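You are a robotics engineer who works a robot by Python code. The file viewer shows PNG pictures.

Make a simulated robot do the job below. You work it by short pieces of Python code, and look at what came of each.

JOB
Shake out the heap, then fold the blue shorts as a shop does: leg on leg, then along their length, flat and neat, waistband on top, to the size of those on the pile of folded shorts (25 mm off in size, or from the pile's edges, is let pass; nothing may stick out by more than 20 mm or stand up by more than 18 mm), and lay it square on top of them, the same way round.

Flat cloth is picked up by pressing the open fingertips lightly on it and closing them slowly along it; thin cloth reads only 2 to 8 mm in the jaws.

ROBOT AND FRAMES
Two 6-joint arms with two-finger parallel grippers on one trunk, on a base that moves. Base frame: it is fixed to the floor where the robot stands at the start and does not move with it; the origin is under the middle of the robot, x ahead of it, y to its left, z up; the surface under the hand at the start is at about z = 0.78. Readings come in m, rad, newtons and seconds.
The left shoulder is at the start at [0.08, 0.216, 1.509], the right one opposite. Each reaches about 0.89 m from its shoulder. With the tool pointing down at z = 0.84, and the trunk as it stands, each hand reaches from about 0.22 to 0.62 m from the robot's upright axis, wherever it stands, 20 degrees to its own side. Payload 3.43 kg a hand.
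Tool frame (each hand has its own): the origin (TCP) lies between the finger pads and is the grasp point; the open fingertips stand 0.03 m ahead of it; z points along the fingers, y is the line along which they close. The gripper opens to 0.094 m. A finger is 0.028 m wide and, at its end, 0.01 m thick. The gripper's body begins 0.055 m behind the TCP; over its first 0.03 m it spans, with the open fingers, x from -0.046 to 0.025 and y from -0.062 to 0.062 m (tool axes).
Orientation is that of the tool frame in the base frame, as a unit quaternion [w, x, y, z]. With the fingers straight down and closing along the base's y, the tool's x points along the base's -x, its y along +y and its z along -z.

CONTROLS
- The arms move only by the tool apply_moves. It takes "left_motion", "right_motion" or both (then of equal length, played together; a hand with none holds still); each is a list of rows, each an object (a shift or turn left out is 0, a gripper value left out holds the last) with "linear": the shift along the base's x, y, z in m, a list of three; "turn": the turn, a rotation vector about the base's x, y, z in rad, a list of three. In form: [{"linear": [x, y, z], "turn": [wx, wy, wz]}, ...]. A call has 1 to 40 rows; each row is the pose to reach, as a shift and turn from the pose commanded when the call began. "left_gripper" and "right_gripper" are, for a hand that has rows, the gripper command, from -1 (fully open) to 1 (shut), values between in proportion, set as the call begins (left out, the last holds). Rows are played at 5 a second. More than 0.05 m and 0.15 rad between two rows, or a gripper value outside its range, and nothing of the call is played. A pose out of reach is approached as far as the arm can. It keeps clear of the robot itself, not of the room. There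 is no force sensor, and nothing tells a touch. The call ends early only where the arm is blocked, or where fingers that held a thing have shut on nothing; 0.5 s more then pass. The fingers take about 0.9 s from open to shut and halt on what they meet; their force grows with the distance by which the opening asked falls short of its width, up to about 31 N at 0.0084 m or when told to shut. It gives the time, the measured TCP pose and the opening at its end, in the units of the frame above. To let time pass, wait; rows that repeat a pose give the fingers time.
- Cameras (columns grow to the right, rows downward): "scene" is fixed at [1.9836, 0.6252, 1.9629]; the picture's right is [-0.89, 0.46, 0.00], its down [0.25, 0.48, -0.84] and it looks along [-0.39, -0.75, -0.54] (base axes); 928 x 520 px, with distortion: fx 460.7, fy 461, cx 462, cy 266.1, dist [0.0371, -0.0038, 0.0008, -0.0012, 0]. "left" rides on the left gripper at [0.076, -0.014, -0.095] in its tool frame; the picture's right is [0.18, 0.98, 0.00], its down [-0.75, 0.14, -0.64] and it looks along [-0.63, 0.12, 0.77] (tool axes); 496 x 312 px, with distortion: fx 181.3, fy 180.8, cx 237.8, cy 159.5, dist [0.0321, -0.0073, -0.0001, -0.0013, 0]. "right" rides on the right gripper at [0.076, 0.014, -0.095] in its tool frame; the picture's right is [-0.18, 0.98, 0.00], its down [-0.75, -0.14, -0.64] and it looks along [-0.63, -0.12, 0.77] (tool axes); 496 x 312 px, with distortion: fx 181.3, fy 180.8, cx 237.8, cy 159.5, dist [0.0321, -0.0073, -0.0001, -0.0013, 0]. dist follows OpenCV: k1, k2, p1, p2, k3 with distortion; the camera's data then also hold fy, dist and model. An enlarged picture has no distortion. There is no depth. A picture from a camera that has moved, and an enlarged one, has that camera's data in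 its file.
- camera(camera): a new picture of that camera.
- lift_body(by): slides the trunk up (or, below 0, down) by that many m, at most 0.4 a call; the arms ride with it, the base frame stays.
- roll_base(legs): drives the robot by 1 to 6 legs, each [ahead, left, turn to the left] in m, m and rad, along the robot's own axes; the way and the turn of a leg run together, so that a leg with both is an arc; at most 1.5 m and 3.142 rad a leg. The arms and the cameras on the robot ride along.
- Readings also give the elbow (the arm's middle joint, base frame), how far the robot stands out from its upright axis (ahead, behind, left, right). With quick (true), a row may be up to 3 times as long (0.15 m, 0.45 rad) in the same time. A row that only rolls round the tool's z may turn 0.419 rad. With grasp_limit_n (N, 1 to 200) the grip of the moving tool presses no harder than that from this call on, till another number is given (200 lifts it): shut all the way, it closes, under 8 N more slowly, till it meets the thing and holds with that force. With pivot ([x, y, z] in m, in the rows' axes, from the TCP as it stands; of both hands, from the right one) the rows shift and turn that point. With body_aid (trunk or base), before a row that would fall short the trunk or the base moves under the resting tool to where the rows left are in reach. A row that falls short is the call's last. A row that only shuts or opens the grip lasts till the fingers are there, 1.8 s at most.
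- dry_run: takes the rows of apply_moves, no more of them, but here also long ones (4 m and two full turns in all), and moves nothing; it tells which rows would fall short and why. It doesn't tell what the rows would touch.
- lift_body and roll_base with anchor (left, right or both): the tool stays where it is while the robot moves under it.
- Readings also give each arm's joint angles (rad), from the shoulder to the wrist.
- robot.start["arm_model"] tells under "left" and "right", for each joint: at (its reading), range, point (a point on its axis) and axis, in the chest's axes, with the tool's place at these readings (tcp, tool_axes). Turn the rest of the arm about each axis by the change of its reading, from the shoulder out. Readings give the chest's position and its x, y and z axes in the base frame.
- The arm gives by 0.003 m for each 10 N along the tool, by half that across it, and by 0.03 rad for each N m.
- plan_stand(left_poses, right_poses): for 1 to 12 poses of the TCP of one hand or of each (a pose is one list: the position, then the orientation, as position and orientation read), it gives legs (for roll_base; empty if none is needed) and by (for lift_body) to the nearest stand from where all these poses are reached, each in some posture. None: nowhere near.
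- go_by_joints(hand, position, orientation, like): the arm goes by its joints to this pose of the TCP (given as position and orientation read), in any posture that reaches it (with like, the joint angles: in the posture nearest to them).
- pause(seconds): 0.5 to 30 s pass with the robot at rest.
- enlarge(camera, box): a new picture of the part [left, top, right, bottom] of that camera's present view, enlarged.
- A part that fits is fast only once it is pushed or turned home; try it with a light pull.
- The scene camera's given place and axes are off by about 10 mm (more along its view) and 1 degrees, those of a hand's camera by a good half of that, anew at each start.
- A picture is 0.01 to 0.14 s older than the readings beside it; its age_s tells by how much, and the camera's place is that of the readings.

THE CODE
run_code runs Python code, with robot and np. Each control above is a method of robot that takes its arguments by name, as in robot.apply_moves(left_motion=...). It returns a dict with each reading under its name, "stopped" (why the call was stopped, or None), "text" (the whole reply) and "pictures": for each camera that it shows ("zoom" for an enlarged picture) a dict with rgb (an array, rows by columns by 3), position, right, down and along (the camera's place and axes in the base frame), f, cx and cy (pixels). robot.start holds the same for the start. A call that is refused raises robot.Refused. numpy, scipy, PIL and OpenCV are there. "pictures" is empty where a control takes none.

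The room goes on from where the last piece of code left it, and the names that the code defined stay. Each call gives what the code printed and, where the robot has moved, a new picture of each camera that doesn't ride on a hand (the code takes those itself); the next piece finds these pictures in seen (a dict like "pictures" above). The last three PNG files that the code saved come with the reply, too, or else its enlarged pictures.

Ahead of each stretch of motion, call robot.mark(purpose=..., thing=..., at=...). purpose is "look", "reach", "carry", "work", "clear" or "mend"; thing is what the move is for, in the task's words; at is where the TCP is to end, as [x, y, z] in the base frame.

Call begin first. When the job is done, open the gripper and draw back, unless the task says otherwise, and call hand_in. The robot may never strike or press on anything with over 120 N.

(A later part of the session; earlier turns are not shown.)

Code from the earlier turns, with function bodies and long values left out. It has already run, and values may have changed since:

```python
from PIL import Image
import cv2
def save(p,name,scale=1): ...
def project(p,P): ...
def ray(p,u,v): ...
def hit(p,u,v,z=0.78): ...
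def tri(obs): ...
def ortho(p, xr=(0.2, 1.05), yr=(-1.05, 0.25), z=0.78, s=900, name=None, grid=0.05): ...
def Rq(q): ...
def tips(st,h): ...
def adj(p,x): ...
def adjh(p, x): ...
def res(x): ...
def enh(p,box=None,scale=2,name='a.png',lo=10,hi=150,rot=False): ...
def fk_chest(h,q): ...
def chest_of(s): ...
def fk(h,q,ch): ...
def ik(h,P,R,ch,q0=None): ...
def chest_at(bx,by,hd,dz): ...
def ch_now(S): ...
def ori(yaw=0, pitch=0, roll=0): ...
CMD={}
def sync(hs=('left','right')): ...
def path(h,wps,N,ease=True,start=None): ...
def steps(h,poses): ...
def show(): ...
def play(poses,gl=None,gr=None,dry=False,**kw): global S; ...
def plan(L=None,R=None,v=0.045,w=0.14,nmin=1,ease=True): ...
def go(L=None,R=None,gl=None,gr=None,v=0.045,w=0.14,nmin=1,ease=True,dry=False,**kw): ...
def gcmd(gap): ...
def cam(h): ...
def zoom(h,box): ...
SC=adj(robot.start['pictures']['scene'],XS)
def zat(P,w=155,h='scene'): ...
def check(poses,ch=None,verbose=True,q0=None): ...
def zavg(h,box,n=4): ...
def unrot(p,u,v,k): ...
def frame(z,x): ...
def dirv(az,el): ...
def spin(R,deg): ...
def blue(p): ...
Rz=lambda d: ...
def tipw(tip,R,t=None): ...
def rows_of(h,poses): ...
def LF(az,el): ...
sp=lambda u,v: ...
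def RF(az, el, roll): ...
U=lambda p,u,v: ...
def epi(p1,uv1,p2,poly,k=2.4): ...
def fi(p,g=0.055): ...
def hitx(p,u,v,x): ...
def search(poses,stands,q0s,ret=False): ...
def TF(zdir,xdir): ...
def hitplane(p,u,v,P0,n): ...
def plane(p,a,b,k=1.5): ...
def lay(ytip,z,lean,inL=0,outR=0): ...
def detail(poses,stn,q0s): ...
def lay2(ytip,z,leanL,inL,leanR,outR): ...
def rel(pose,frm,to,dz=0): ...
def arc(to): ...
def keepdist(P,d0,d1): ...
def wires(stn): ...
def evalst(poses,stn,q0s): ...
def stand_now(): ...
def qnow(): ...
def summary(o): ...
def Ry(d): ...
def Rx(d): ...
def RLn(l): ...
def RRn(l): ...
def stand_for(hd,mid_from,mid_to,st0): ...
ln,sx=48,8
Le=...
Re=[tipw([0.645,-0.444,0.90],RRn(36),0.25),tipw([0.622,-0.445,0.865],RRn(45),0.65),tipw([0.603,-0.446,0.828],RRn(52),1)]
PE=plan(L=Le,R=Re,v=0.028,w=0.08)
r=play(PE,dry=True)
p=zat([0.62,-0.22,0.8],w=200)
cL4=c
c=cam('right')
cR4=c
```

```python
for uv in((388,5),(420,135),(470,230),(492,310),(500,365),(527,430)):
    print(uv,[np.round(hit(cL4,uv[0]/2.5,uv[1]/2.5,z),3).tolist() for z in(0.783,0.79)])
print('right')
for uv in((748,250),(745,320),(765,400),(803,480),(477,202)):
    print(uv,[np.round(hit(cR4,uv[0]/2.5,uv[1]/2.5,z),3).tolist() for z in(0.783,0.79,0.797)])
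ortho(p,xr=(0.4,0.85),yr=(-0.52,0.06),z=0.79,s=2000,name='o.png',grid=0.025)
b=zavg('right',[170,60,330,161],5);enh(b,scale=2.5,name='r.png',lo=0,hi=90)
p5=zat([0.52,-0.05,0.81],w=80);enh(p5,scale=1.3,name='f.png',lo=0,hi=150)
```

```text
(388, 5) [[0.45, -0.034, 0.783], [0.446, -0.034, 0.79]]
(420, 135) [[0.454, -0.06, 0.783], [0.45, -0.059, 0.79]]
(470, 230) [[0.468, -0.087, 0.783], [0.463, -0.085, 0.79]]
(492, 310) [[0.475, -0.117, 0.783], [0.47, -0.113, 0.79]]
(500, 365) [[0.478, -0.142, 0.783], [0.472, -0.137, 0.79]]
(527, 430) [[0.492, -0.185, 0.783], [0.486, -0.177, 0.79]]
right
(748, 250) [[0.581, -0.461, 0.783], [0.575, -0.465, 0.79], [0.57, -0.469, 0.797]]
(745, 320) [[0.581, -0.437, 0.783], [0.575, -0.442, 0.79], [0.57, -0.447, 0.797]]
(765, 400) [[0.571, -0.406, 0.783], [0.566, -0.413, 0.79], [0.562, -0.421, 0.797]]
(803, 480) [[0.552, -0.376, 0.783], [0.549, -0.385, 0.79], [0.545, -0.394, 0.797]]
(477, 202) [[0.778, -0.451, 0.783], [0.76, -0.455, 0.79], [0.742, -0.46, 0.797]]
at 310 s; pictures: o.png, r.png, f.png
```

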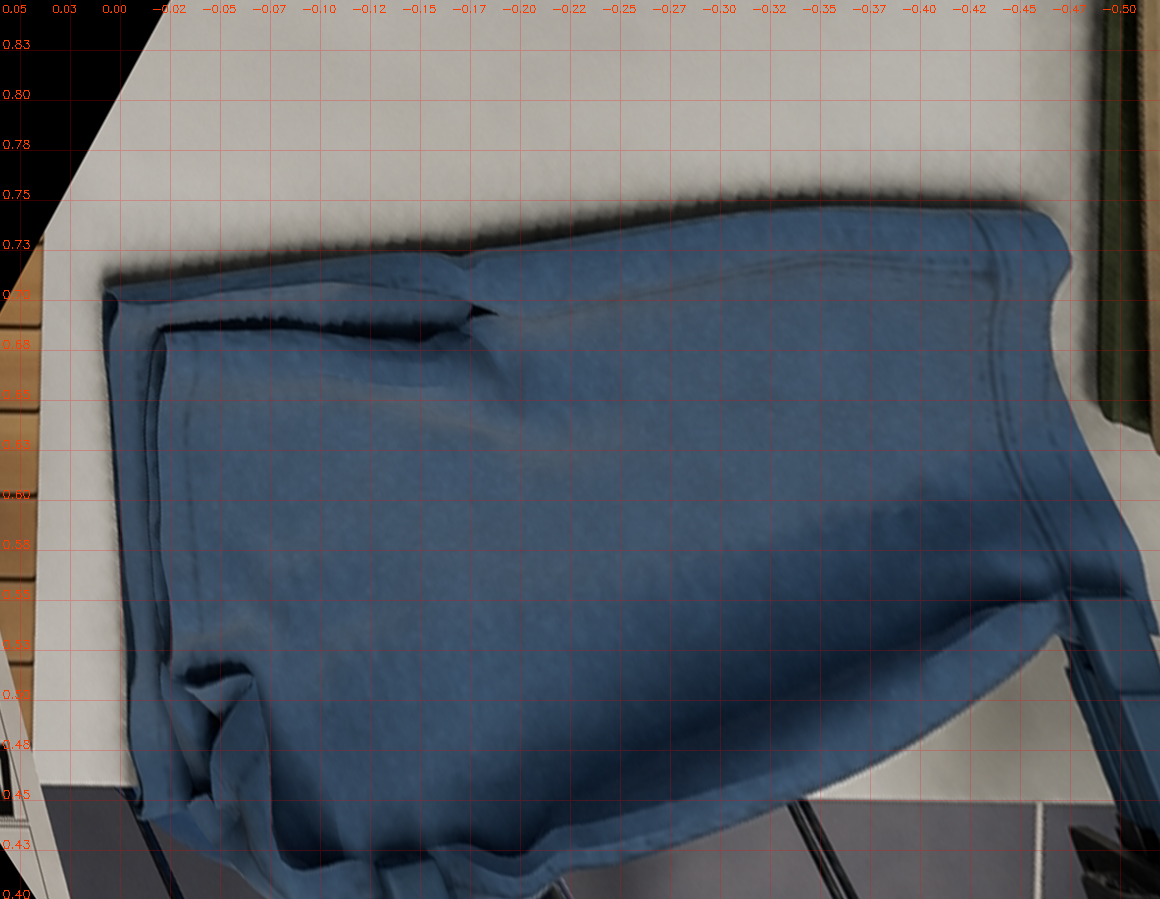

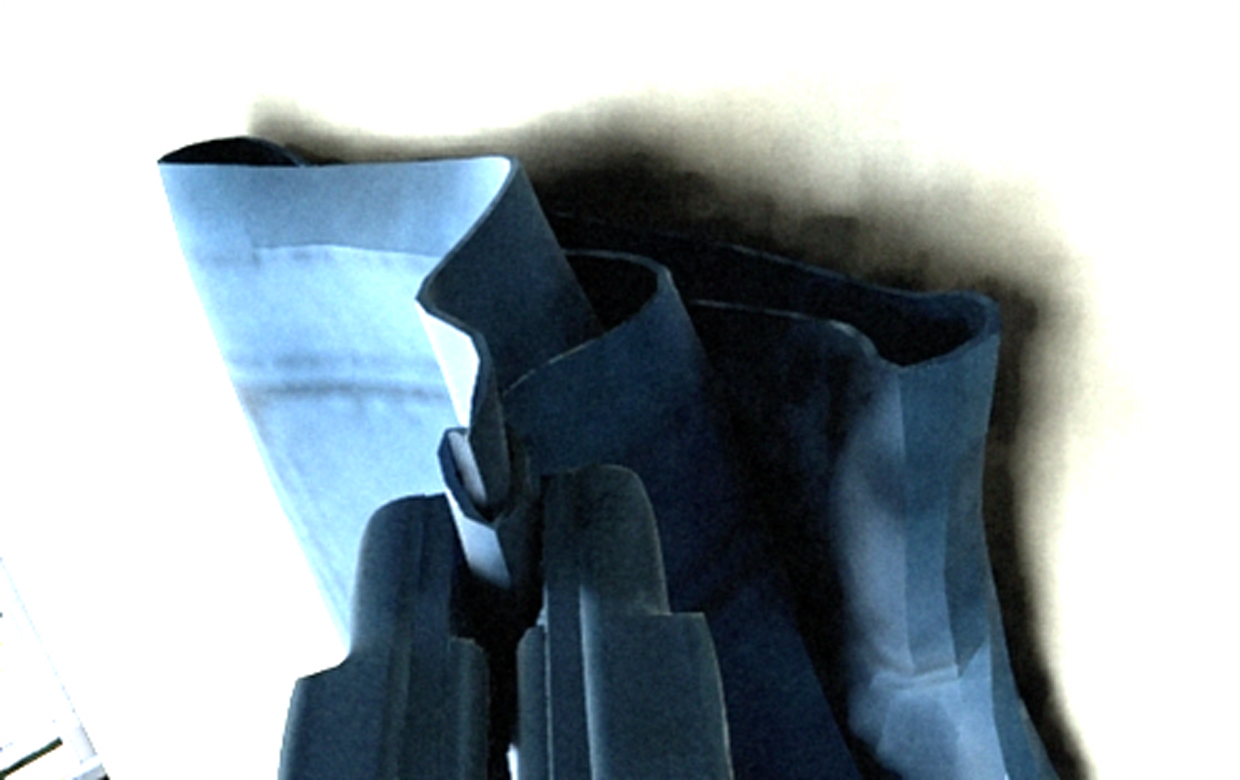

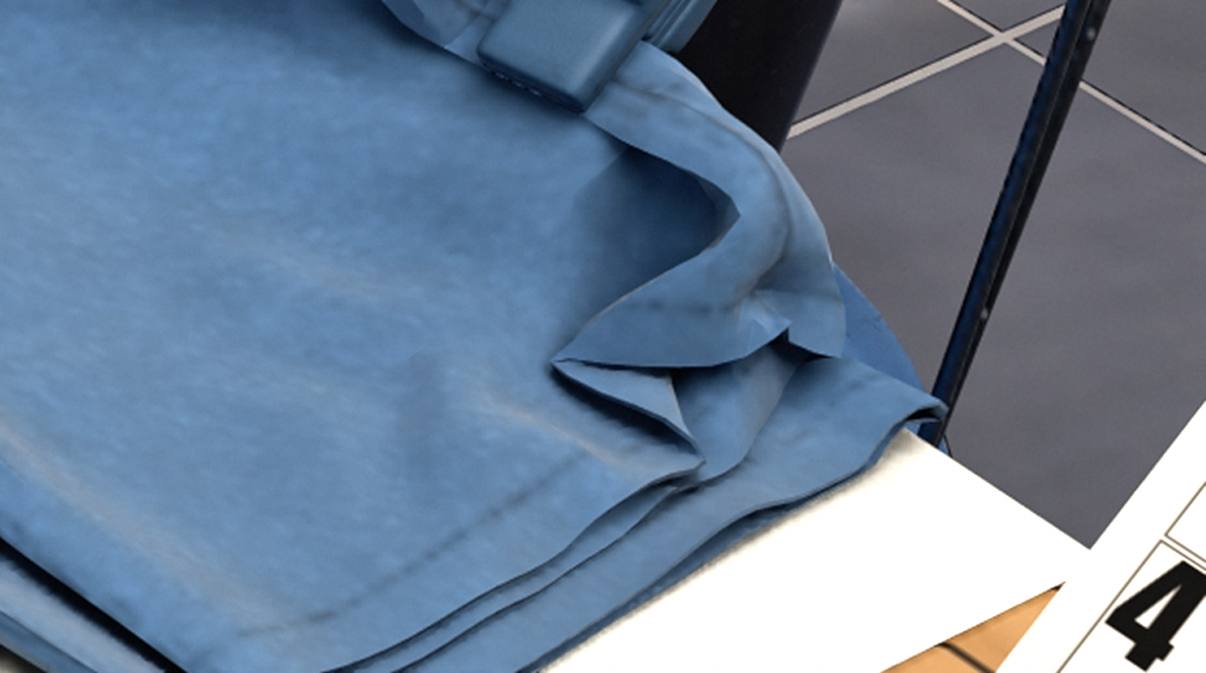

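```python
Le=[tipw([0.60,-0.099,0.94],Rx(8)@RLn(47),0.32),tipw([0.715,-0.086,1.03],Rx(8)@RLn(45),0.66),tipw([0.722,-0.083,1.022],Rx(8)@RLn(45),0.76),tipw([0.68,-0.084,0.975],Rx(8)@RLn(45),1)]
Re=[tipw([0.67,-0.44,0.895],RRn(42),0.32),tipw([0.73,-0.434,0.947],RRn(32),0.66),tipw([0.735,-0.433,0.94],RRn(32),0.76),tipw([0.708,-0.435,0.912],RRn(36),1)]
PE=plan(L=Le,R=Re,v=0.035,w=0.08)
print([round(float(np.linalg.norm((a[0]+a[1][:,2]*.03)-(b[0]+b[1][:,2]*.03))),3) for a,b in zip(PE['left'],PE['right'])])
r=play(PE,dry=True)
if 'every row' in r['text']:
    robot.mark(purpose='mend',thing='blue shorts, lay leg on leg again',at=list(PE['left'][-1][0]))
    play(PE)
p=zat([0.66,-0.22,0.83],w=200);enh(p,scale=1.3,name='s.png',lo=0,hi=190)
ortho(p,xr=(0.4,0.85),yr=(-0.52,0.06),z=0.79,s=2000,name='o.png',grid=0.025)
```

```text
[0.357, 0.356, 0.354, 0.353, 0.352, 0.351, 0.351, 0.351, 0.352, 0.353, 0.355, 0.357, 0.359, 0.36, 0.359, 0.359, 0.359, 0.358, 0.358, 0.358]
every row is in reach
left [0.6577, -0.0863, 0.9967] err [-0.0011  0.0007  0.0007] 0.005 gap 0.0034 q [0.213, 0.496, 0.0, 1.913, 0.052, -1.613, -1.817] el [0.277, -0.156, 0.929]
right [0.6907, -0.4352, 0.9367] err [ 0.0003 -0.0002  0.0004] 0.004 gap 0.0071 q [-0.379, 0.637, 0.0, 1.51, -0.218, -1.553, -1.264] el [0.304, -0.54, 0.961]
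t 314.6 stopped None base [0.0, -0.4132, -0.004] chest z 1.2302
at 315 s; pictures: scene, s.png, o.png
```

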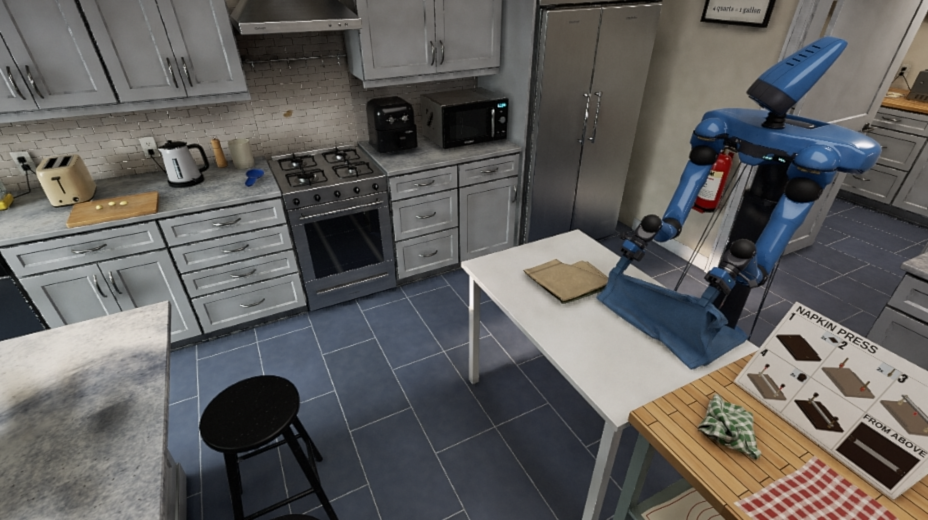

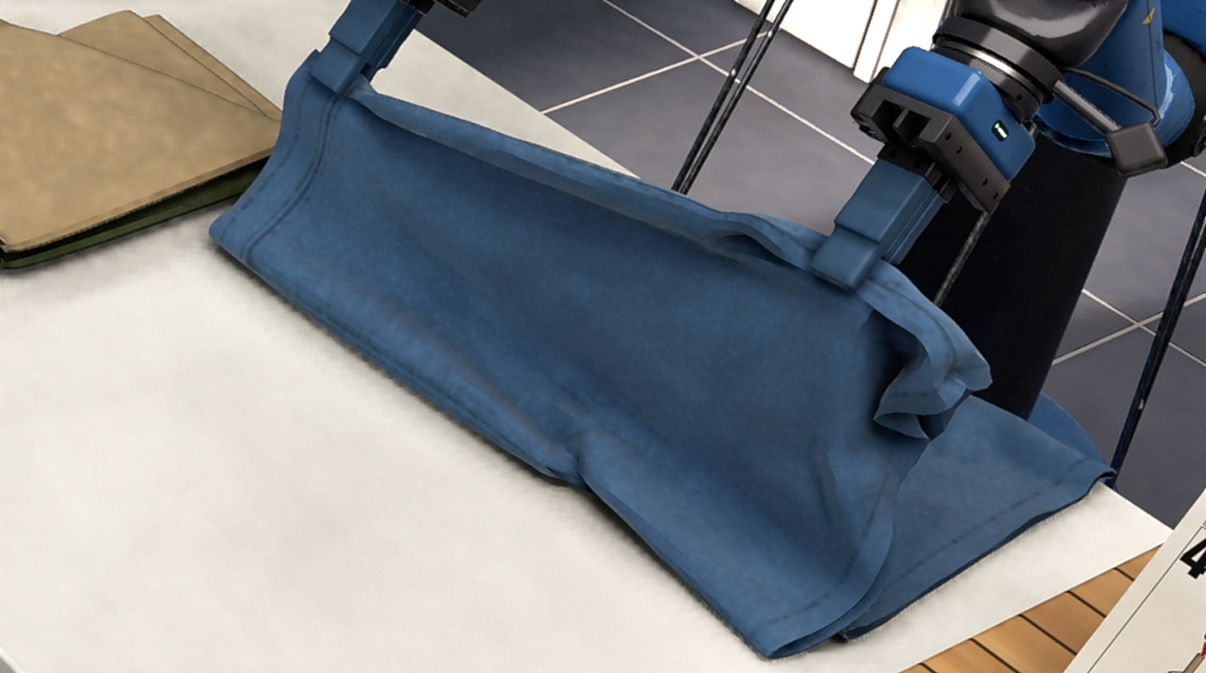

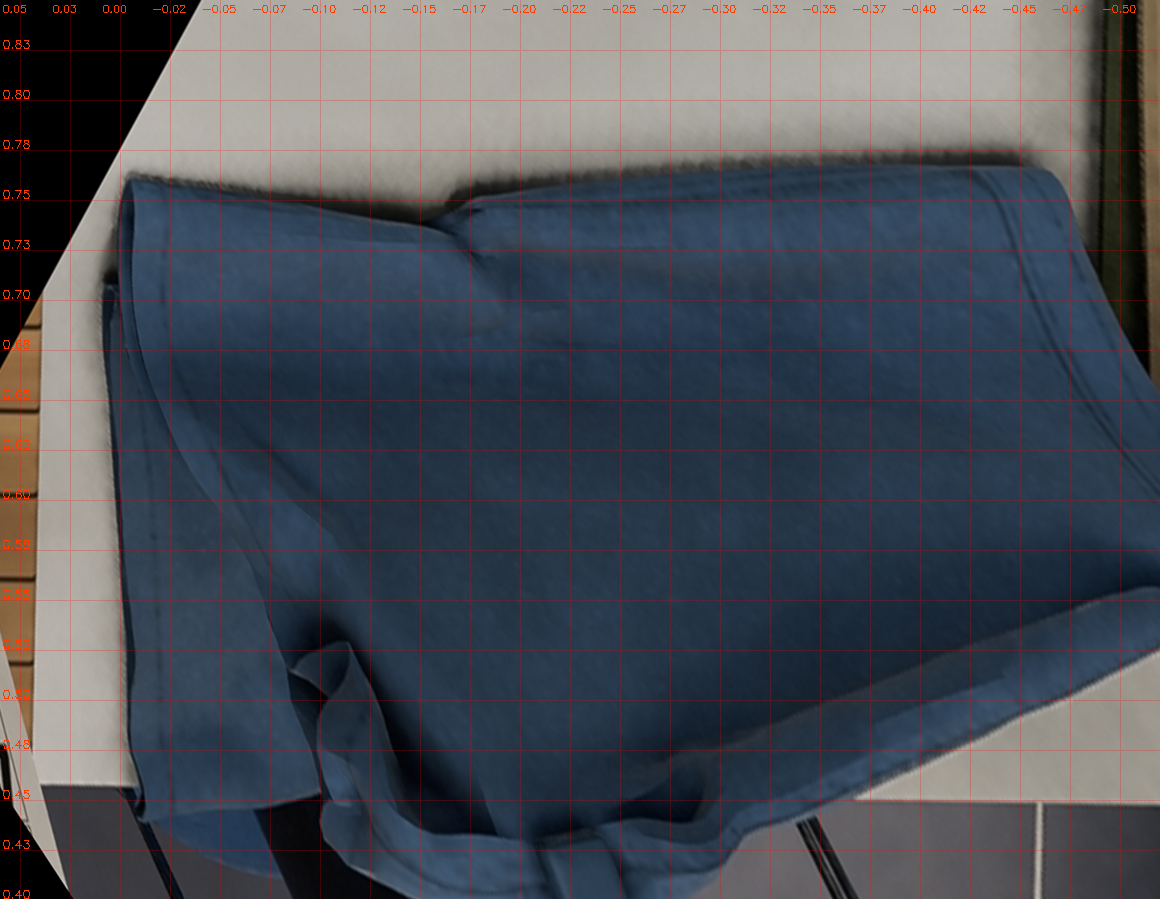

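```python
Le=[tipw([0.585,-0.088,0.882],Rx(8)@RLn(48),0.5),tipw([0.498,-0.093,0.808],Rx(8)@RLn(54),1)]
Re=[tipw([0.653,-0.438,0.858],RRn(46),0.5),tipw([0.603,-0.44,0.81],RRn(56),1)]
PE=plan(L=Le,R=Re,v=0.026,w=0.08)
print([round(float(np.linalg.norm((a[0]+a[1][:,2]*.03)-(b[0]+b[1][:,2]*.03))),3) for a,b in zip(PE['left'],PE['right'])])
r=play(PE,dry=True)
if 'every row' in r['text']:
    robot.mark(purpose='work',thing='blue shorts, fold leg on leg',at=list(PE['left'][-1][0]))
    play(PE)
p=zat([0.62,-0.22,0.8],w=200);enh(p,scale=1.3,name='s.png',lo=0,hi=190)
ortho(p,xr=(0.4,0.85),yr=(-0.52,0.06),z=0.79,s=2000,name='o.png',grid=0.025)
cL4=cam('left');cR4=cam('right')
Image.fromarray(np.vstack([cv2.resize(np.clip(c['rgb'].astype(np.float32)*1.4,0,255).astype(np.uint8)[:220],None,fx=2.3,fy=2.3,interpolation=cv2.INTER_CUBIC) for c in(cL4,cR4)])).save('l.png')
```

```text
[0.357, 0.357, 0.357, 0.357, 0.357, 0.357, 0.358, 0.358, 0.359, 0.36, 0.361, 0.362, 0.363]
every row is in reach
left [0.4733, -0.0953, 0.8263] err [-0.0004  0.0002  0.0008] 0.004 gap 0.0034 q [0.361, -0.281, 0.0, 2.203, 0.246, -1.005, -2.028] el [0.016, -0.221, 0.872]
right [0.5778, -0.4401, 0.8269] err [-0.0003 -0.0001  0.0001] 0.007 gap 0.0071 q [-0.52, 0.089, 0.0, 1.813, -0.49, -1.042, -1.002] el [0.136, -0.595, 0.873]
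t 318.3 stopped None base [0.0, -0.4132, -0.004] chest z 1.2302
at 318 s; pictures: scene, s.png, o.png, l.png
```

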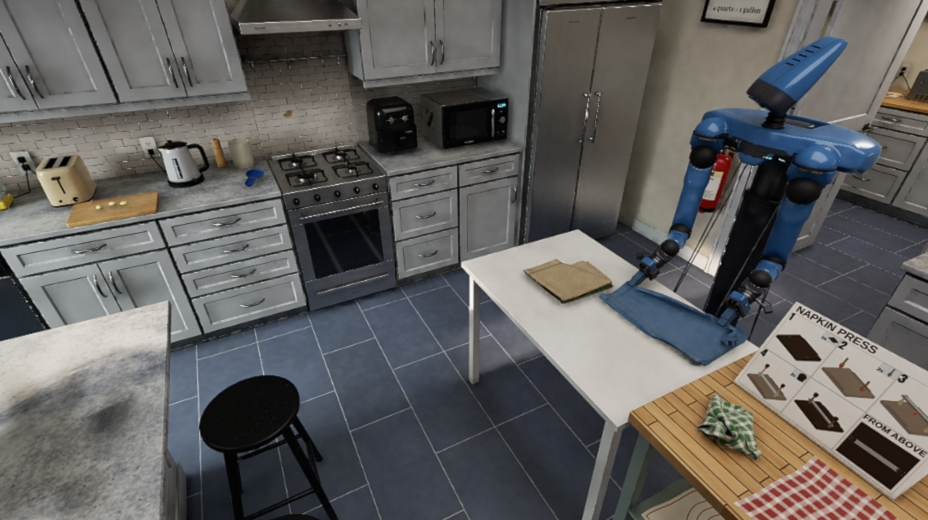

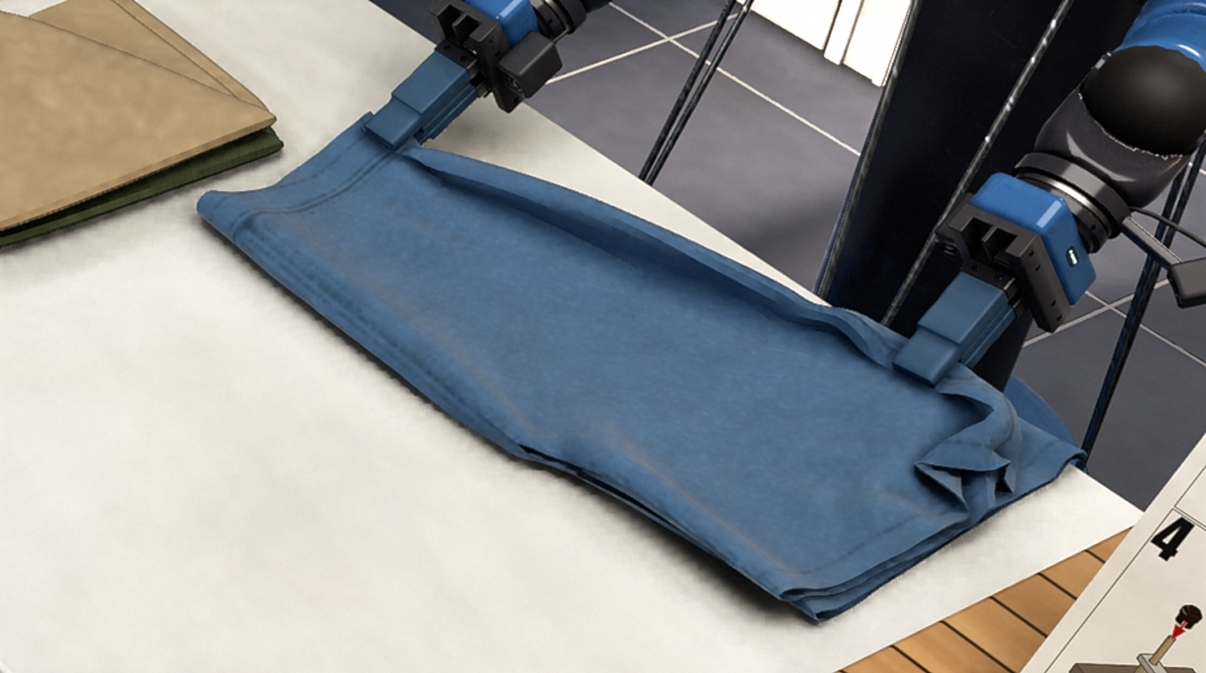

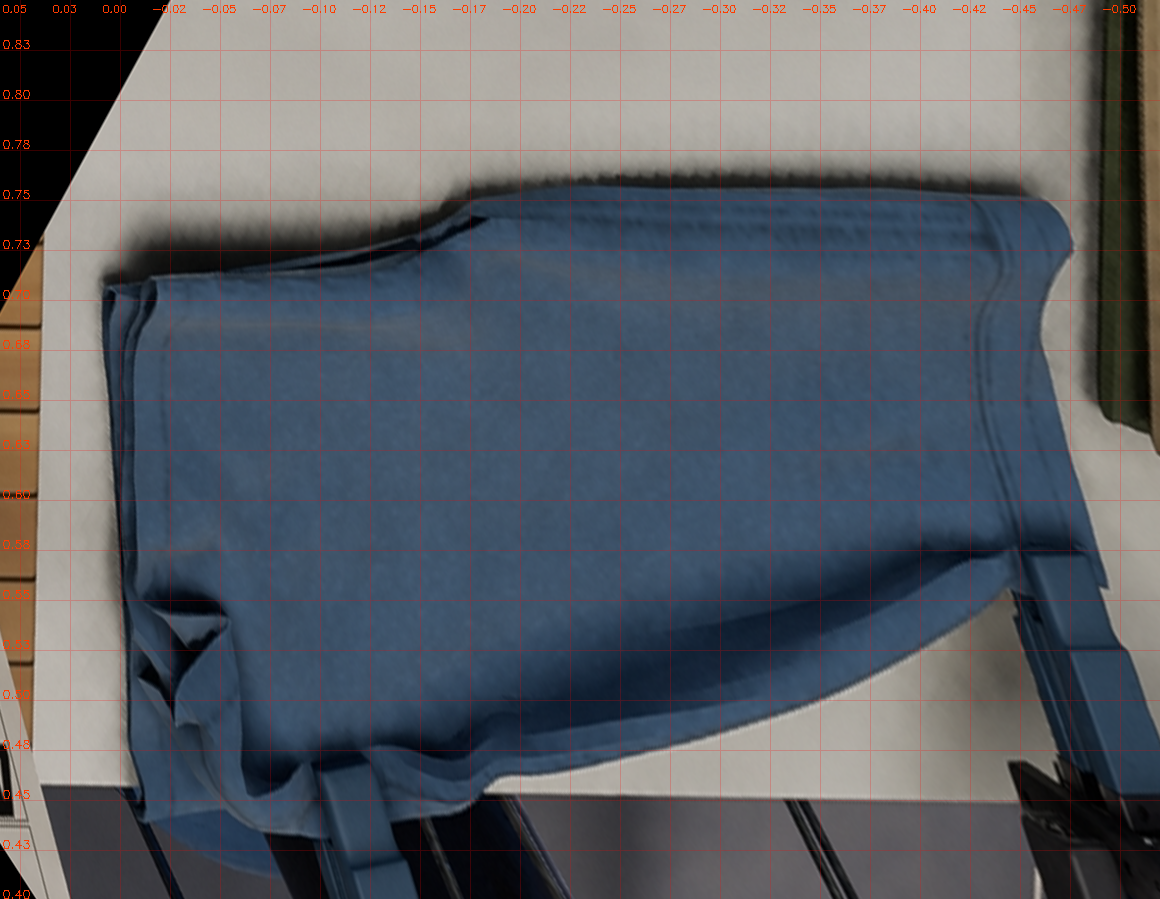

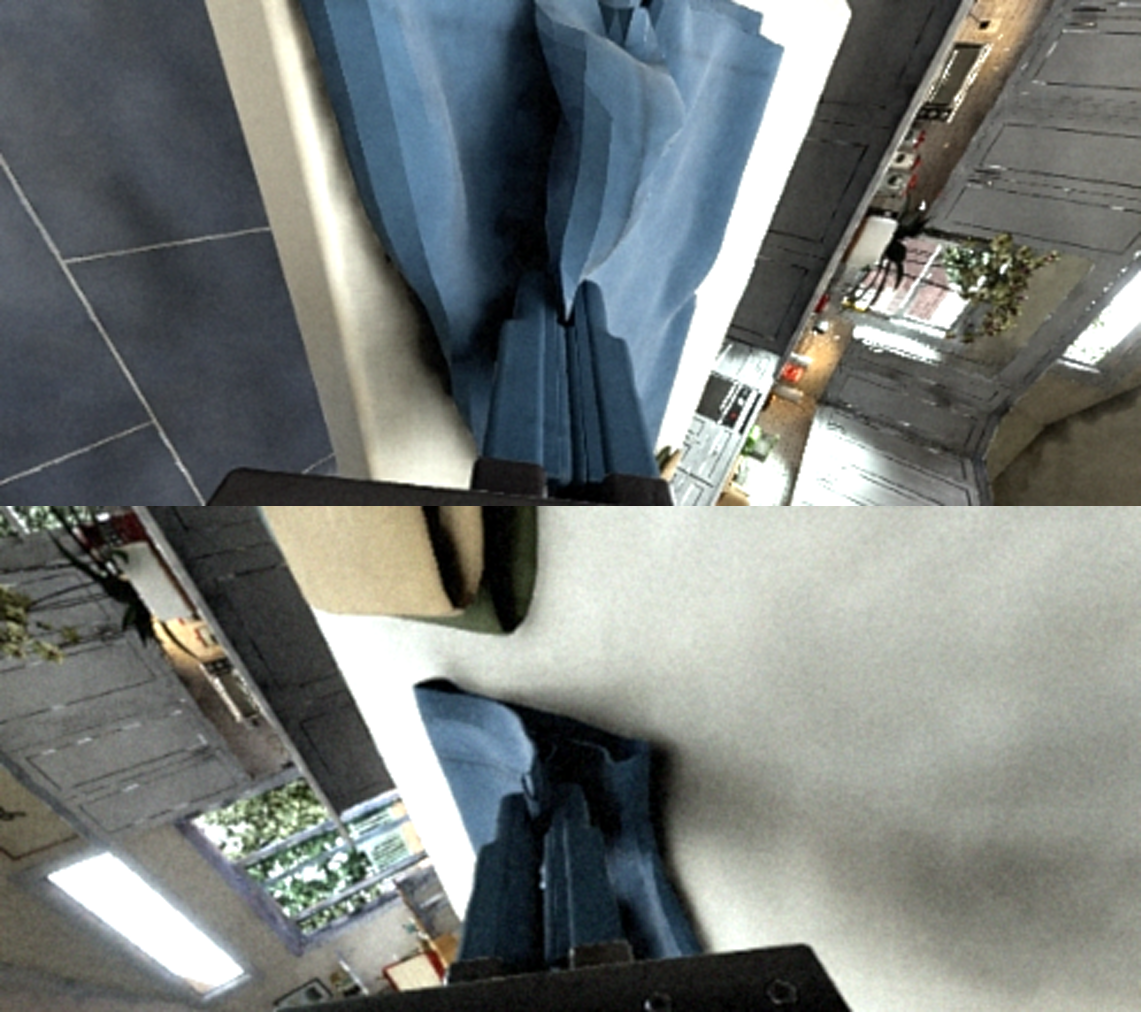

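```python
RL_=CMD['left'][1];RR_=CMD['right'][1]
P0=plan(L=[tipw([0.493,-0.095,0.807],RL_)],R=[tipw([0.598,-0.439,0.808],RR_)],nmin=2)
robot.mark(purpose='work',thing='blue shorts, fold leg on leg',at=list(P0['left'][-1][0]))
play(P0)
P1=plan(L=[tipw([0.493,-0.095,0.81],RL_,0.42),tipw([0.465,-0.095,0.815],Rx(8)@RLn(50),0.75),tipw([0.445,-0.095,0.835],Rx(8)@RLn(42),1)],
        R=[tipw([0.598,-0.439,0.811],RR_,0.42),tipw([0.568,-0.439,0.816],RR_,0.75),tipw([0.545,-0.439,0.838],RRn(50),1)],nmin=9,ease=False)
r=play(P1,dry=True)
if 'every row' in r['text']:
    robot.mark(purpose='clear',thing='blue shorts',at=list(P1['left'][-1][0]))
    play(P1,gl=gcmd(0.024),gr=gcmd(0.026))
p=zat([0.62,-0.22,0.8],w=200);enh(p,scale=1.3,name='s.png',lo=0,hi=190)
ortho(p,xr=(0.4,0.85),yr=(-0.52,0.06),z=0.79,s=2000,name='o.png',grid=0.025)
cL4=cam('left');cR4=cam('right')
def two(name='l.png',k=1.4,rows=220):
    Image.fromarray(np.vstack([cv2.resize(np.clip(c['rgb'].astype(np.float32)*k,0,255).astype(np.uint8)[:rows],None,fx=2.3,fy=2.3,interpolation=cv2.INTER_CUBIC) for c in(cL4,cR4)])).save(name)
two()
```

```text
left [0.4682, -0.0967, 0.8251] err [-0.0005  0.0008  0.0006] 0.005 gap 0.0034 q [0.361, -0.297, 0.0, 2.211, 0.246, -0.998, -2.032] el [0.011, -0.223, 0.873]
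right [0.573, -0.4393, 0.8245] err [-0.0001 -0.0003 -0.0003] 0.005 gap 0.0071 q [-0.529, 0.079, 0.0, 1.819, -0.499, -1.042, -0.991] el [0.132, -0.597, 0.872]
t 319.0 stopped None base [0.0, -0.4132, -0.004] chest z 1.2302
every row is in reach
left [0.4241, -0.0974, 0.8577] err [-0.0008  0.0007  0.0006] 0.005 gap 0.0245 q [0.365, -0.283, 0.0, 2.41, 0.14, -1.395, -1.957] el [0.016, -0.221, 0.872]
right [0.5217, -0.4392, 0.8571] err [-0.0003 -0.0002 -0.0002] 0.006 gap 0.026 q [-0.585, 0.033, 0.0, 2.037, -0.447, -1.309, -1.052] el [0.116, -0.603, 0.869]
t 322.1 stopped None base [0.0, -0.4132, -0.004] chest z 1.2302
at 322 s; pictures: scene, s.png, o.png, l.png
```

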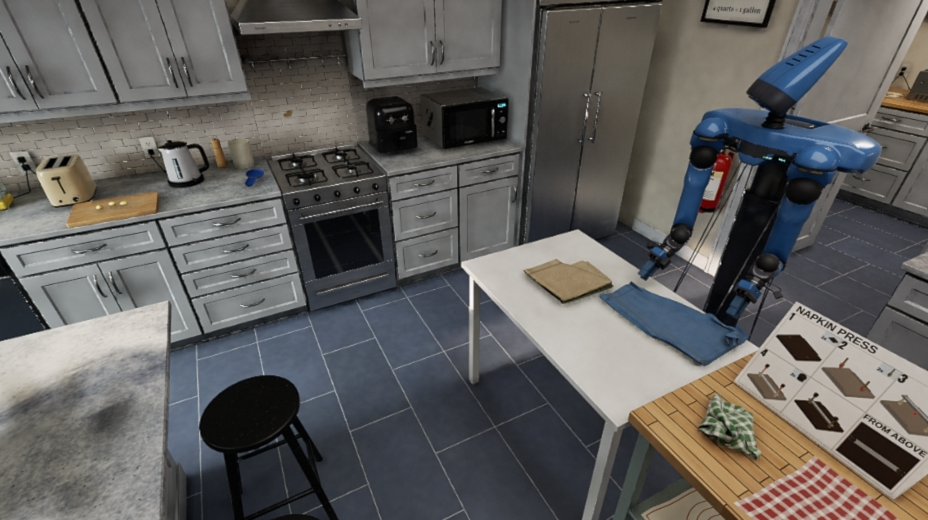

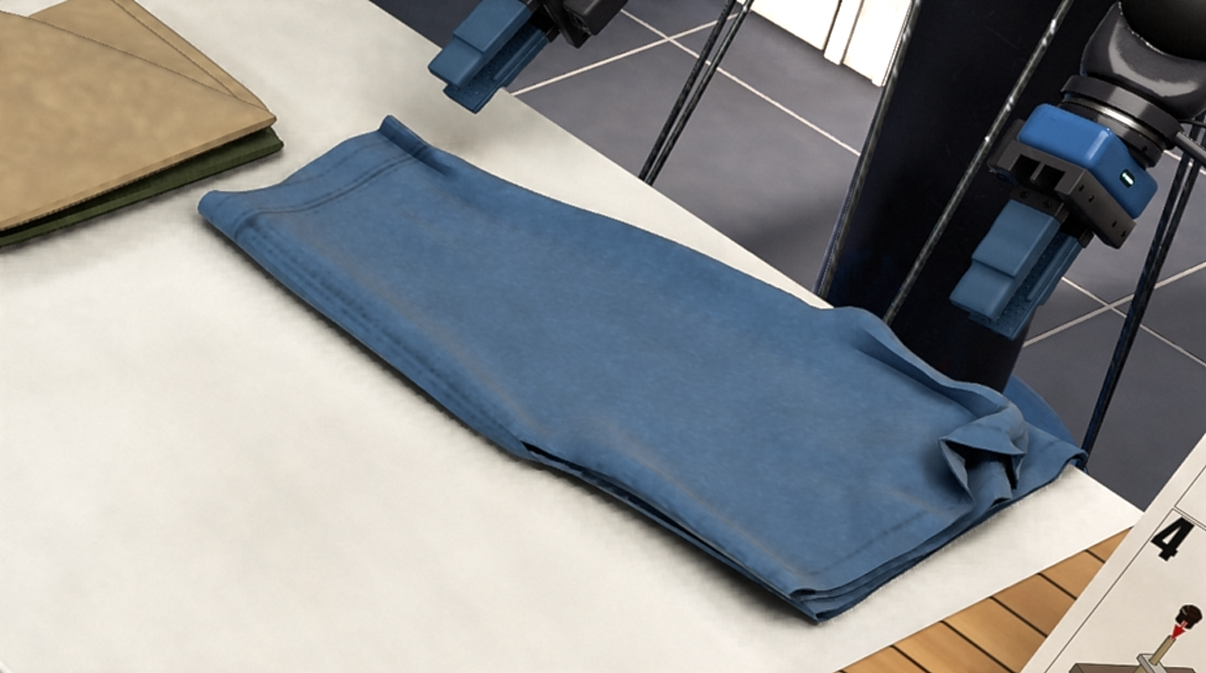

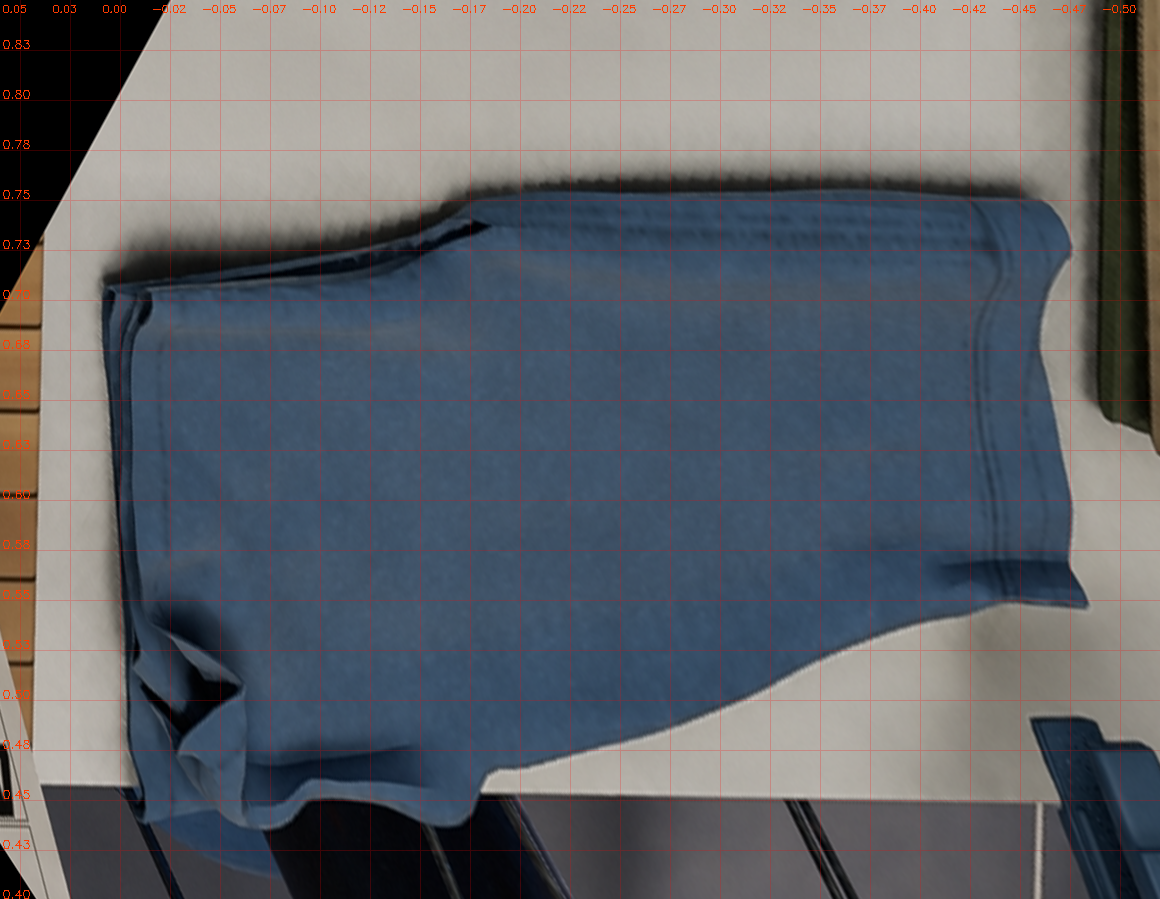

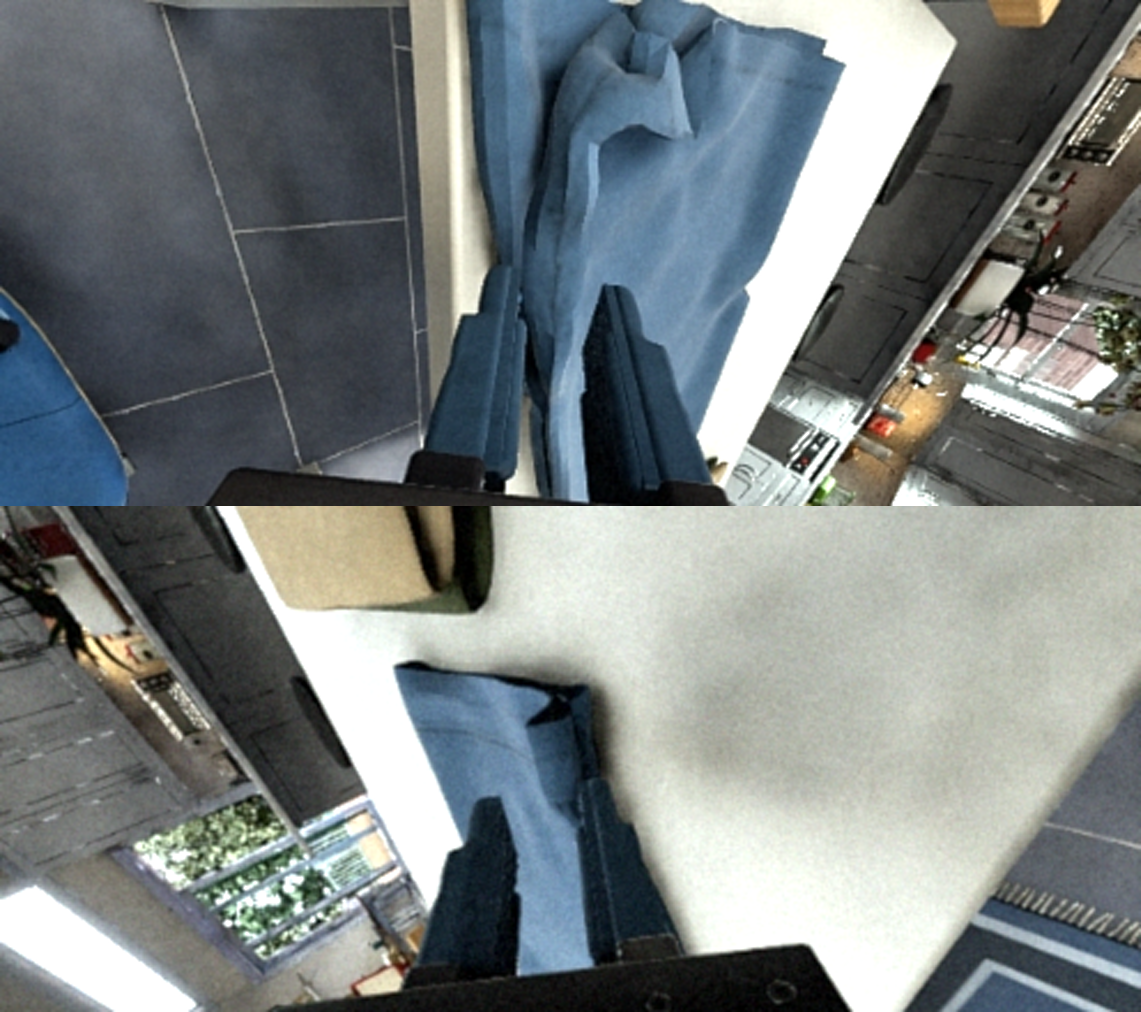

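```python
u,v=project(SC,np.array([0.51,-0.03,0.81]))
pS=zavg('scene',[u-26,v-15,u+26,v+14],6);enh(pS,scale=1.3,name='f.png',lo=0,hi=140)
pL=zavg('left',[200,0,340,88],6);enh(pL,scale=2.5,name='l.png',lo=0,hi=170)
```

```text
at 322 s; pictures: f.png, l.png
```

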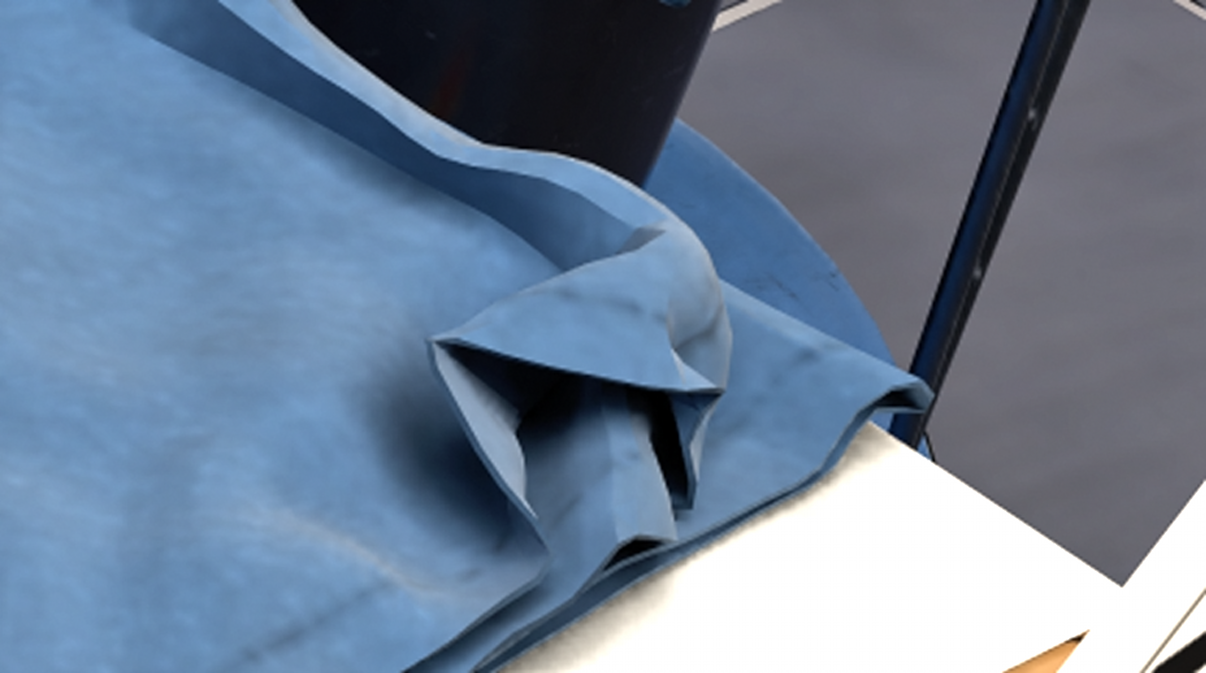

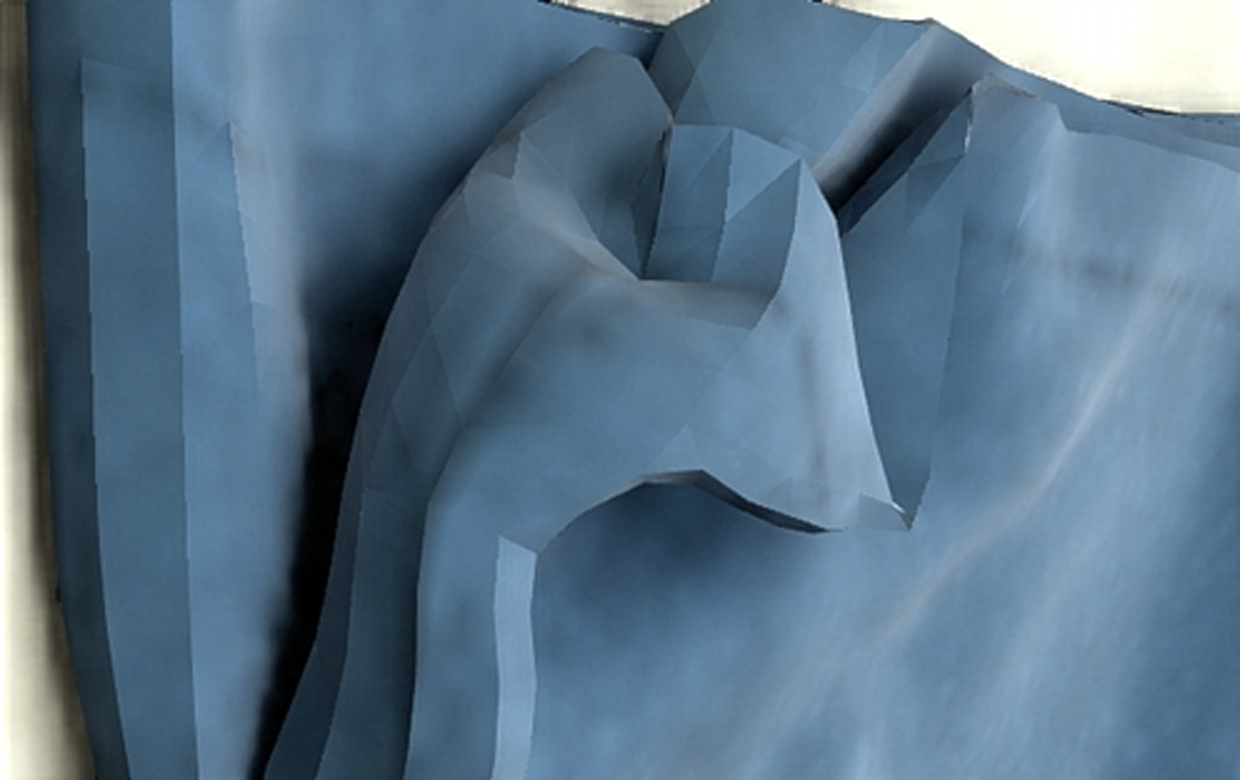

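```python
for nm,a,b in (('peak',(435,340),(908,527)),('B1',(720,390),(672,125)),('B2',(720,390),(735,127)),('B3',(720,390),(800,160)),('B4',(685,392),(800,160)),('C',(688,505),(600,47)),('dent',(672,345),(640,278)),('kink',(655,232),(520,545)),('base',(545,565),(985,78))):
    X,e=tri([(pS,a[0]/1.3,a[1]/1.3),(pL,b[0]/2.5,b[1]/2.5)]);print(nm,np.round(X,3),np.round(e,4))
```

```text
peak [ 0.544 -0.044  0.819] [0.0003 0.0003]
B1 [ 0.501 -0.014  0.811] [0.0013 0.0013]
B2 [ 0.505 -0.013  0.814] [0.0005 0.0005]
B3 [ 0.51  -0.013  0.818] [0.0014 0.0014]
B4 [ 0.514 -0.014  0.816] [0.0006 0.0006]
C [ 0.51  -0.007  0.793] [0.0015 0.0015]
dent [ 0.499 -0.026  0.812] [0.0012 0.0012]
kink [ 0.48  -0.046  0.817] [0.0004 0.0004]
base [ 0.562 -0.003  0.805] [0.0013 0.0013]
at 322 s; pictures: none, as the robot has not moved
```

```python
import time,itertools
def laypose(x,y,z,ln,yaw=0): 
    R_=Rx(-ln)@ori(yaw,0);return tipw([x,y,z],R_)
LAY=[(-0.79,1.095,20),(-0.73,1.03,32),(-0.65,0.95,44),(-0.57,0.875,54),(-0.505,0.825,60)]
def seed(h,yaw=0):
    return np.array([0,0.4,0,1.5,0,-1.5,0.0])
res=[];t0=time.time()
for far in('left','right'):
    near='right' if far=='left' else 'left'
    poses={far:[laypose(0.897,*a) for a in LAY],near:[laypose(0.657,*a) for a in LAY]}
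    for bx,by,hd,dz in itertools.product([0.16,0.22],[-0.65,-0.55,-0.45,-0.35] if far=='left' else [-0.85,-0.75,-0.65,-0.55],[-0.3,-0.55,-0.8] if far=='left' else [0.3,0.55,0.8],[-0.05,-0.15,-0.25]):
        o=evalst(poses,(bx,by,hd,dz),{h:seed(h) for h in poses});s_=summary(o)
        res.append((far,bx,by,hd,dz,s_))
    print(time.time()-t0)
res.sort(key=lambda r:(r[5]['e'],-r[5]['m']))
for far in('left','right'):
    for r_ in [r for r in res if r[0]==far][:14]: print(r_)
```

```text
8.306888103485107
16.780441284179688
('left', 0.22, -0.35, -0.8, -0.15, {'e': 0.03, 'm': -0.08, 'w': 0.017, 'z': 1.03, 'd': 0.06})
('left', 0.16, -0.35, -0.55, -0.15, {'e': 0.048, 'm': -0.27, 'w': 0.047, 'z': 1.08, 'd': 0.14})
('left', 0.22, -0.35, -0.55, -0.05, {'e': 0.051, 'm': -0.27, 'w': 0.031, 'z': 1.14, 'd': 0.17})
('left', 0.16, -0.45, -0.8, -0.25, {'e': 0.055, 'm': -0.08, 'w': 0.016, 'z': 0.96, 'd': 0.02})
('left', 0.22, -0.35, -0.55, -0.15, {'e': 0.055, 'm': -0.27, 'w': 0.035, 'z': 1.04, 'd': 0.17})
('left', 0.22, -0.45, -0.8, -0.15, {'e': 0.057, 'm': -0.08, 'w': 0.016, 'z': 1.03, 'd': 0.03})
('left', 0.22, -0.45, -0.3, -0.05, {'e': 0.058, 'm': -0.27, 'w': 0.037, 'z': 1.12, 'd': 0.15})
('left', 0.16, -0.35, -0.8, -0.15, {'e': 0.061, 'm': -0.27, 'w': 0.021, 'z': 1.13, 'd': 0.15})
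('left', 0.16, -0.35, -0.8, -0.25, {'e': 0.065, 'm': -0.27, 'w': 0.013, 'z': 1.04, 'd': 0.14})
('left', 0.16, -0.45, -0.55, -0.15, {'e': 0.066, 'm': -0.27, 'w': 0.024, 'z': 1.09, 'd': 0.14})
('left', 0.22, -0.35, -0.8, -0.25, {'e': 0.068, 'm': 0.0, 'w': 0.016, 'z': 0.93, 'd': 0.03})
('left', 0.22, -0.35, -0.3, -0.05, {'e': 0.069, 'm': -0.08, 'w': 0.062, 'z': 1.11, 'd': 0.15})
('left', 0.16, -0.35, -0.55, -0.25, {'e': 0.07, 'm': -0.27, 'w': 0.046, 'z': 0.99, 'd': 0.14})
('left', 0.22, -0.35, -0.3, -0.15, {'e': 0.07, 'm': -0.27, 'w': 0.052, 'z': 1.02, 'd': 0.15})
('right', 0.16, -0.55, 0.8, -0.15, {'e': 0.053, 'm': -0.27, 'w': 0.054, 'z': 1.08, 'd': 0.03})
('right', 0.22, -0.55, 0.8, -0.05, {'e': 0.064, 'm': -0.08, 'w': 0.01, 'z': 1.13, 'd': 0.03})
('right', 0.22, -0.55, 0.55, -0.15, {'e': 0.072, 'm': -0.08, 'w': 0.015, 'z': 1.03, 'd': 0.05})
('right', 0.22, -0.55, 0.8, -0.15, {'e': 0.072, 'm': -0.08, 'w': 0.019, 'z': 1.04, 'd': 0.02})
('right', 0.16, -0.55, 0.55, -0.15, {'e': 0.079, 'm': -0.08, 'w': 0.036, 'z': 1.08, 'd': 0.03})
('right', 0.16, -0.55, 0.3, -0.25, {'e': 0.082, 'm': -0.08, 'w': 0.061, 'z': 0.93, 'd': 0.01})
('right', 0.16, -0.65, 0.8, -0.15, {'e': 0.083, 'm': -0.08, 'w': 0.02, 'z': 1.08, 'd': 0.02})
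('right', 0.22, -0.55, 0.3, -0.15, {'e': 0.084, 'm': -0.08, 'w': 0.043, 'z': 1.01, 'd': 0.02})
('right', 0.16, -0.55, 0.55, -0.25, {'e': 0.086, 'm': -0.08, 'w': 0.044, 'z': 0.97, 'd': 0.02})
('right', 0.22, -0.65, 0.8, -0.15, {'e': 0.087, 'm': -0.08, 'w': 0.016, 'z': 1.04, 'd': 0.03})
('right', 0.16, -0.55, 0.8, -0.05, {'e': 0.09, 'm': -0.08, 'w': 0.021, 'z': 1.16, 'd': 0.03})
('right', 0.22, -0.65, 0.55, -0.15, {'e': 0.09, 'm': -0.08, 'w': 0.031, 'z': 1.03, 'd': 0.02})
('right', 0.16, -0.55, 0.8, -0.25, {'e': 0.091, 'm': -0.27, 'w': 0.077, 'z': 0.99, 'd': 0.03})
('right', 0.22, -0.55, 0.55, -0.05, {'e': 0.092, 'm': -0.08, 'w': 0.021, 'z': 1.15, 'd': 0.02})
at 322 s; pictures: none, as the robot has not moved
```

```python
def lp(x,y,z,ln,pt=0,yaw=0):
    R_=Rx(-ln)@Ry(pt)@ori(yaw,0);return tipw([x,y,z],R_)
def okst(o,wmin=0.04,dmin=0.13):
    s_=summary(o);return s_['e']<0.001 and s_['m']>0.04 and s_['w']>=wmin and (s_['d'] is None or s_['d']>=dmin),s_
t0=time.time();FE={}
for far in('left','right'):
  near='right' if far=='left' else 'left'
  for a in [(-0.79,1.095,0),(-0.79,1.095,20),(-0.65,0.95,40),(-0.505,0.825,55)]:
    good=[]
    for bx,by,hd,dz in itertools.product([0.14,0.22],np.arange(-0.85,-0.14,0.1),[0,-0.3,-0.55,-0.8] if far=='left' else [0,0.3,0.55,0.8],[0.05,-0.05,-0.15,-0.25]):
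        poses={far:[lp(0.897,*a)],near:[lp(0.657,*a)]}
        o=evalst(poses,(bx,by,hd,dz),{h:seed(h) for h in poses});k,s_=okst(o)
        if k: good.append((bx,round(by,2),hd,dz,s_['m'],s_['w'],s_['d']))
    FE[far,a]=good
    print(far,a,len(good),round(time.time()-t0));print('   ',[tuple(float(x) for x in g) for g in good[:16]])
```

```text
left (-0.79, 1.095, 0) 4 8
    [(0.14, -0.55, -0.8, 0.05, 0.15, 0.092, 0.13), (0.14, -0.55, -0.8, -0.05, 0.1, 0.093, 0.13), (0.22, -0.55, -0.8, 0.05, 0.13, 0.085, 0.14), (0.22, -0.45, -0.8, 0.05, 0.17, 0.116, 0.17)]
left (-0.79, 1.095, 20) 4 15
    [(0.14, -0.45, -0.8, -0.05, 0.18, 0.098, 0.13), (0.22, -0.55, -0.55, 0.05, 0.05, 0.084, 0.13), (0.22, -0.45, -0.8, 0.05, 0.22, 0.091, 0.14), (0.22, -0.35, -0.8, -0.05, 0.08, 0.125, 0.17)]
left (-0.65, 0.95, 40) 8 23
    [(0.14, -0.25, -0.8, -0.25, 0.22, 0.094, 0.13), (0.22, -0.35, -0.55, -0.05, 0.26, 0.077, 0.13), (0.22, -0.25, -0.55, -0.15, 0.16, 0.111, 0.15), (0.22, -0.25, -0.8, -0.05, 0.39, 0.085, 0.15), (0.22, -0.25, -0.8, -0.15, 0.25, 0.084, 0.14), (0.22, -0.25, -0.8, -0.25, 0.06, 0.086, 0.16), (0.22, -0.15, -0.8, -0.15, 0.07, 0.117, 0.17), (0.22, -0.15, -0.8, -0.25, 0.19, 0.12, 0.17)]
left (-0.505, 0.825, 55) 3 31
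    [(0.22, -0.25, -0.55, -0.15, 0.29, 0.053, 0.13), (0.22, -0.15, -0.55, -0.25, 0.22, 0.075, 0.13), (0.22, -0.15, -0.8, -0.15, 0.33, 0.06, 0.14)]
right (-0.79, 1.095, 0) 0 40
    []
right (-0.79, 1.095, 20) 1 48
    [(0.22, -0.85, 0.3, 0.05, 0.11, 0.111, 0.13)]
right (-0.65, 0.95, 40) 3 55
    [(0.22, -0.75, 0.55, -0.15, 0.06, 0.111, 0.14), (0.22, -0.75, 0.8, -0.05, 0.18, 0.085, 0.15), (0.22, -0.65, 0.55, -0.05, 0.22, 0.078, 0.13)]
right (-0.505, 0.825, 55) 2 63
    [(0.22, -0.45, 0.8, -0.15, 0.21, 0.052, 0.13), (0.22, -0.25, 0.3, -0.15, 0.15, 0.049, 0.13)]
at 322 s; pictures: none, as the robot has not moved
```

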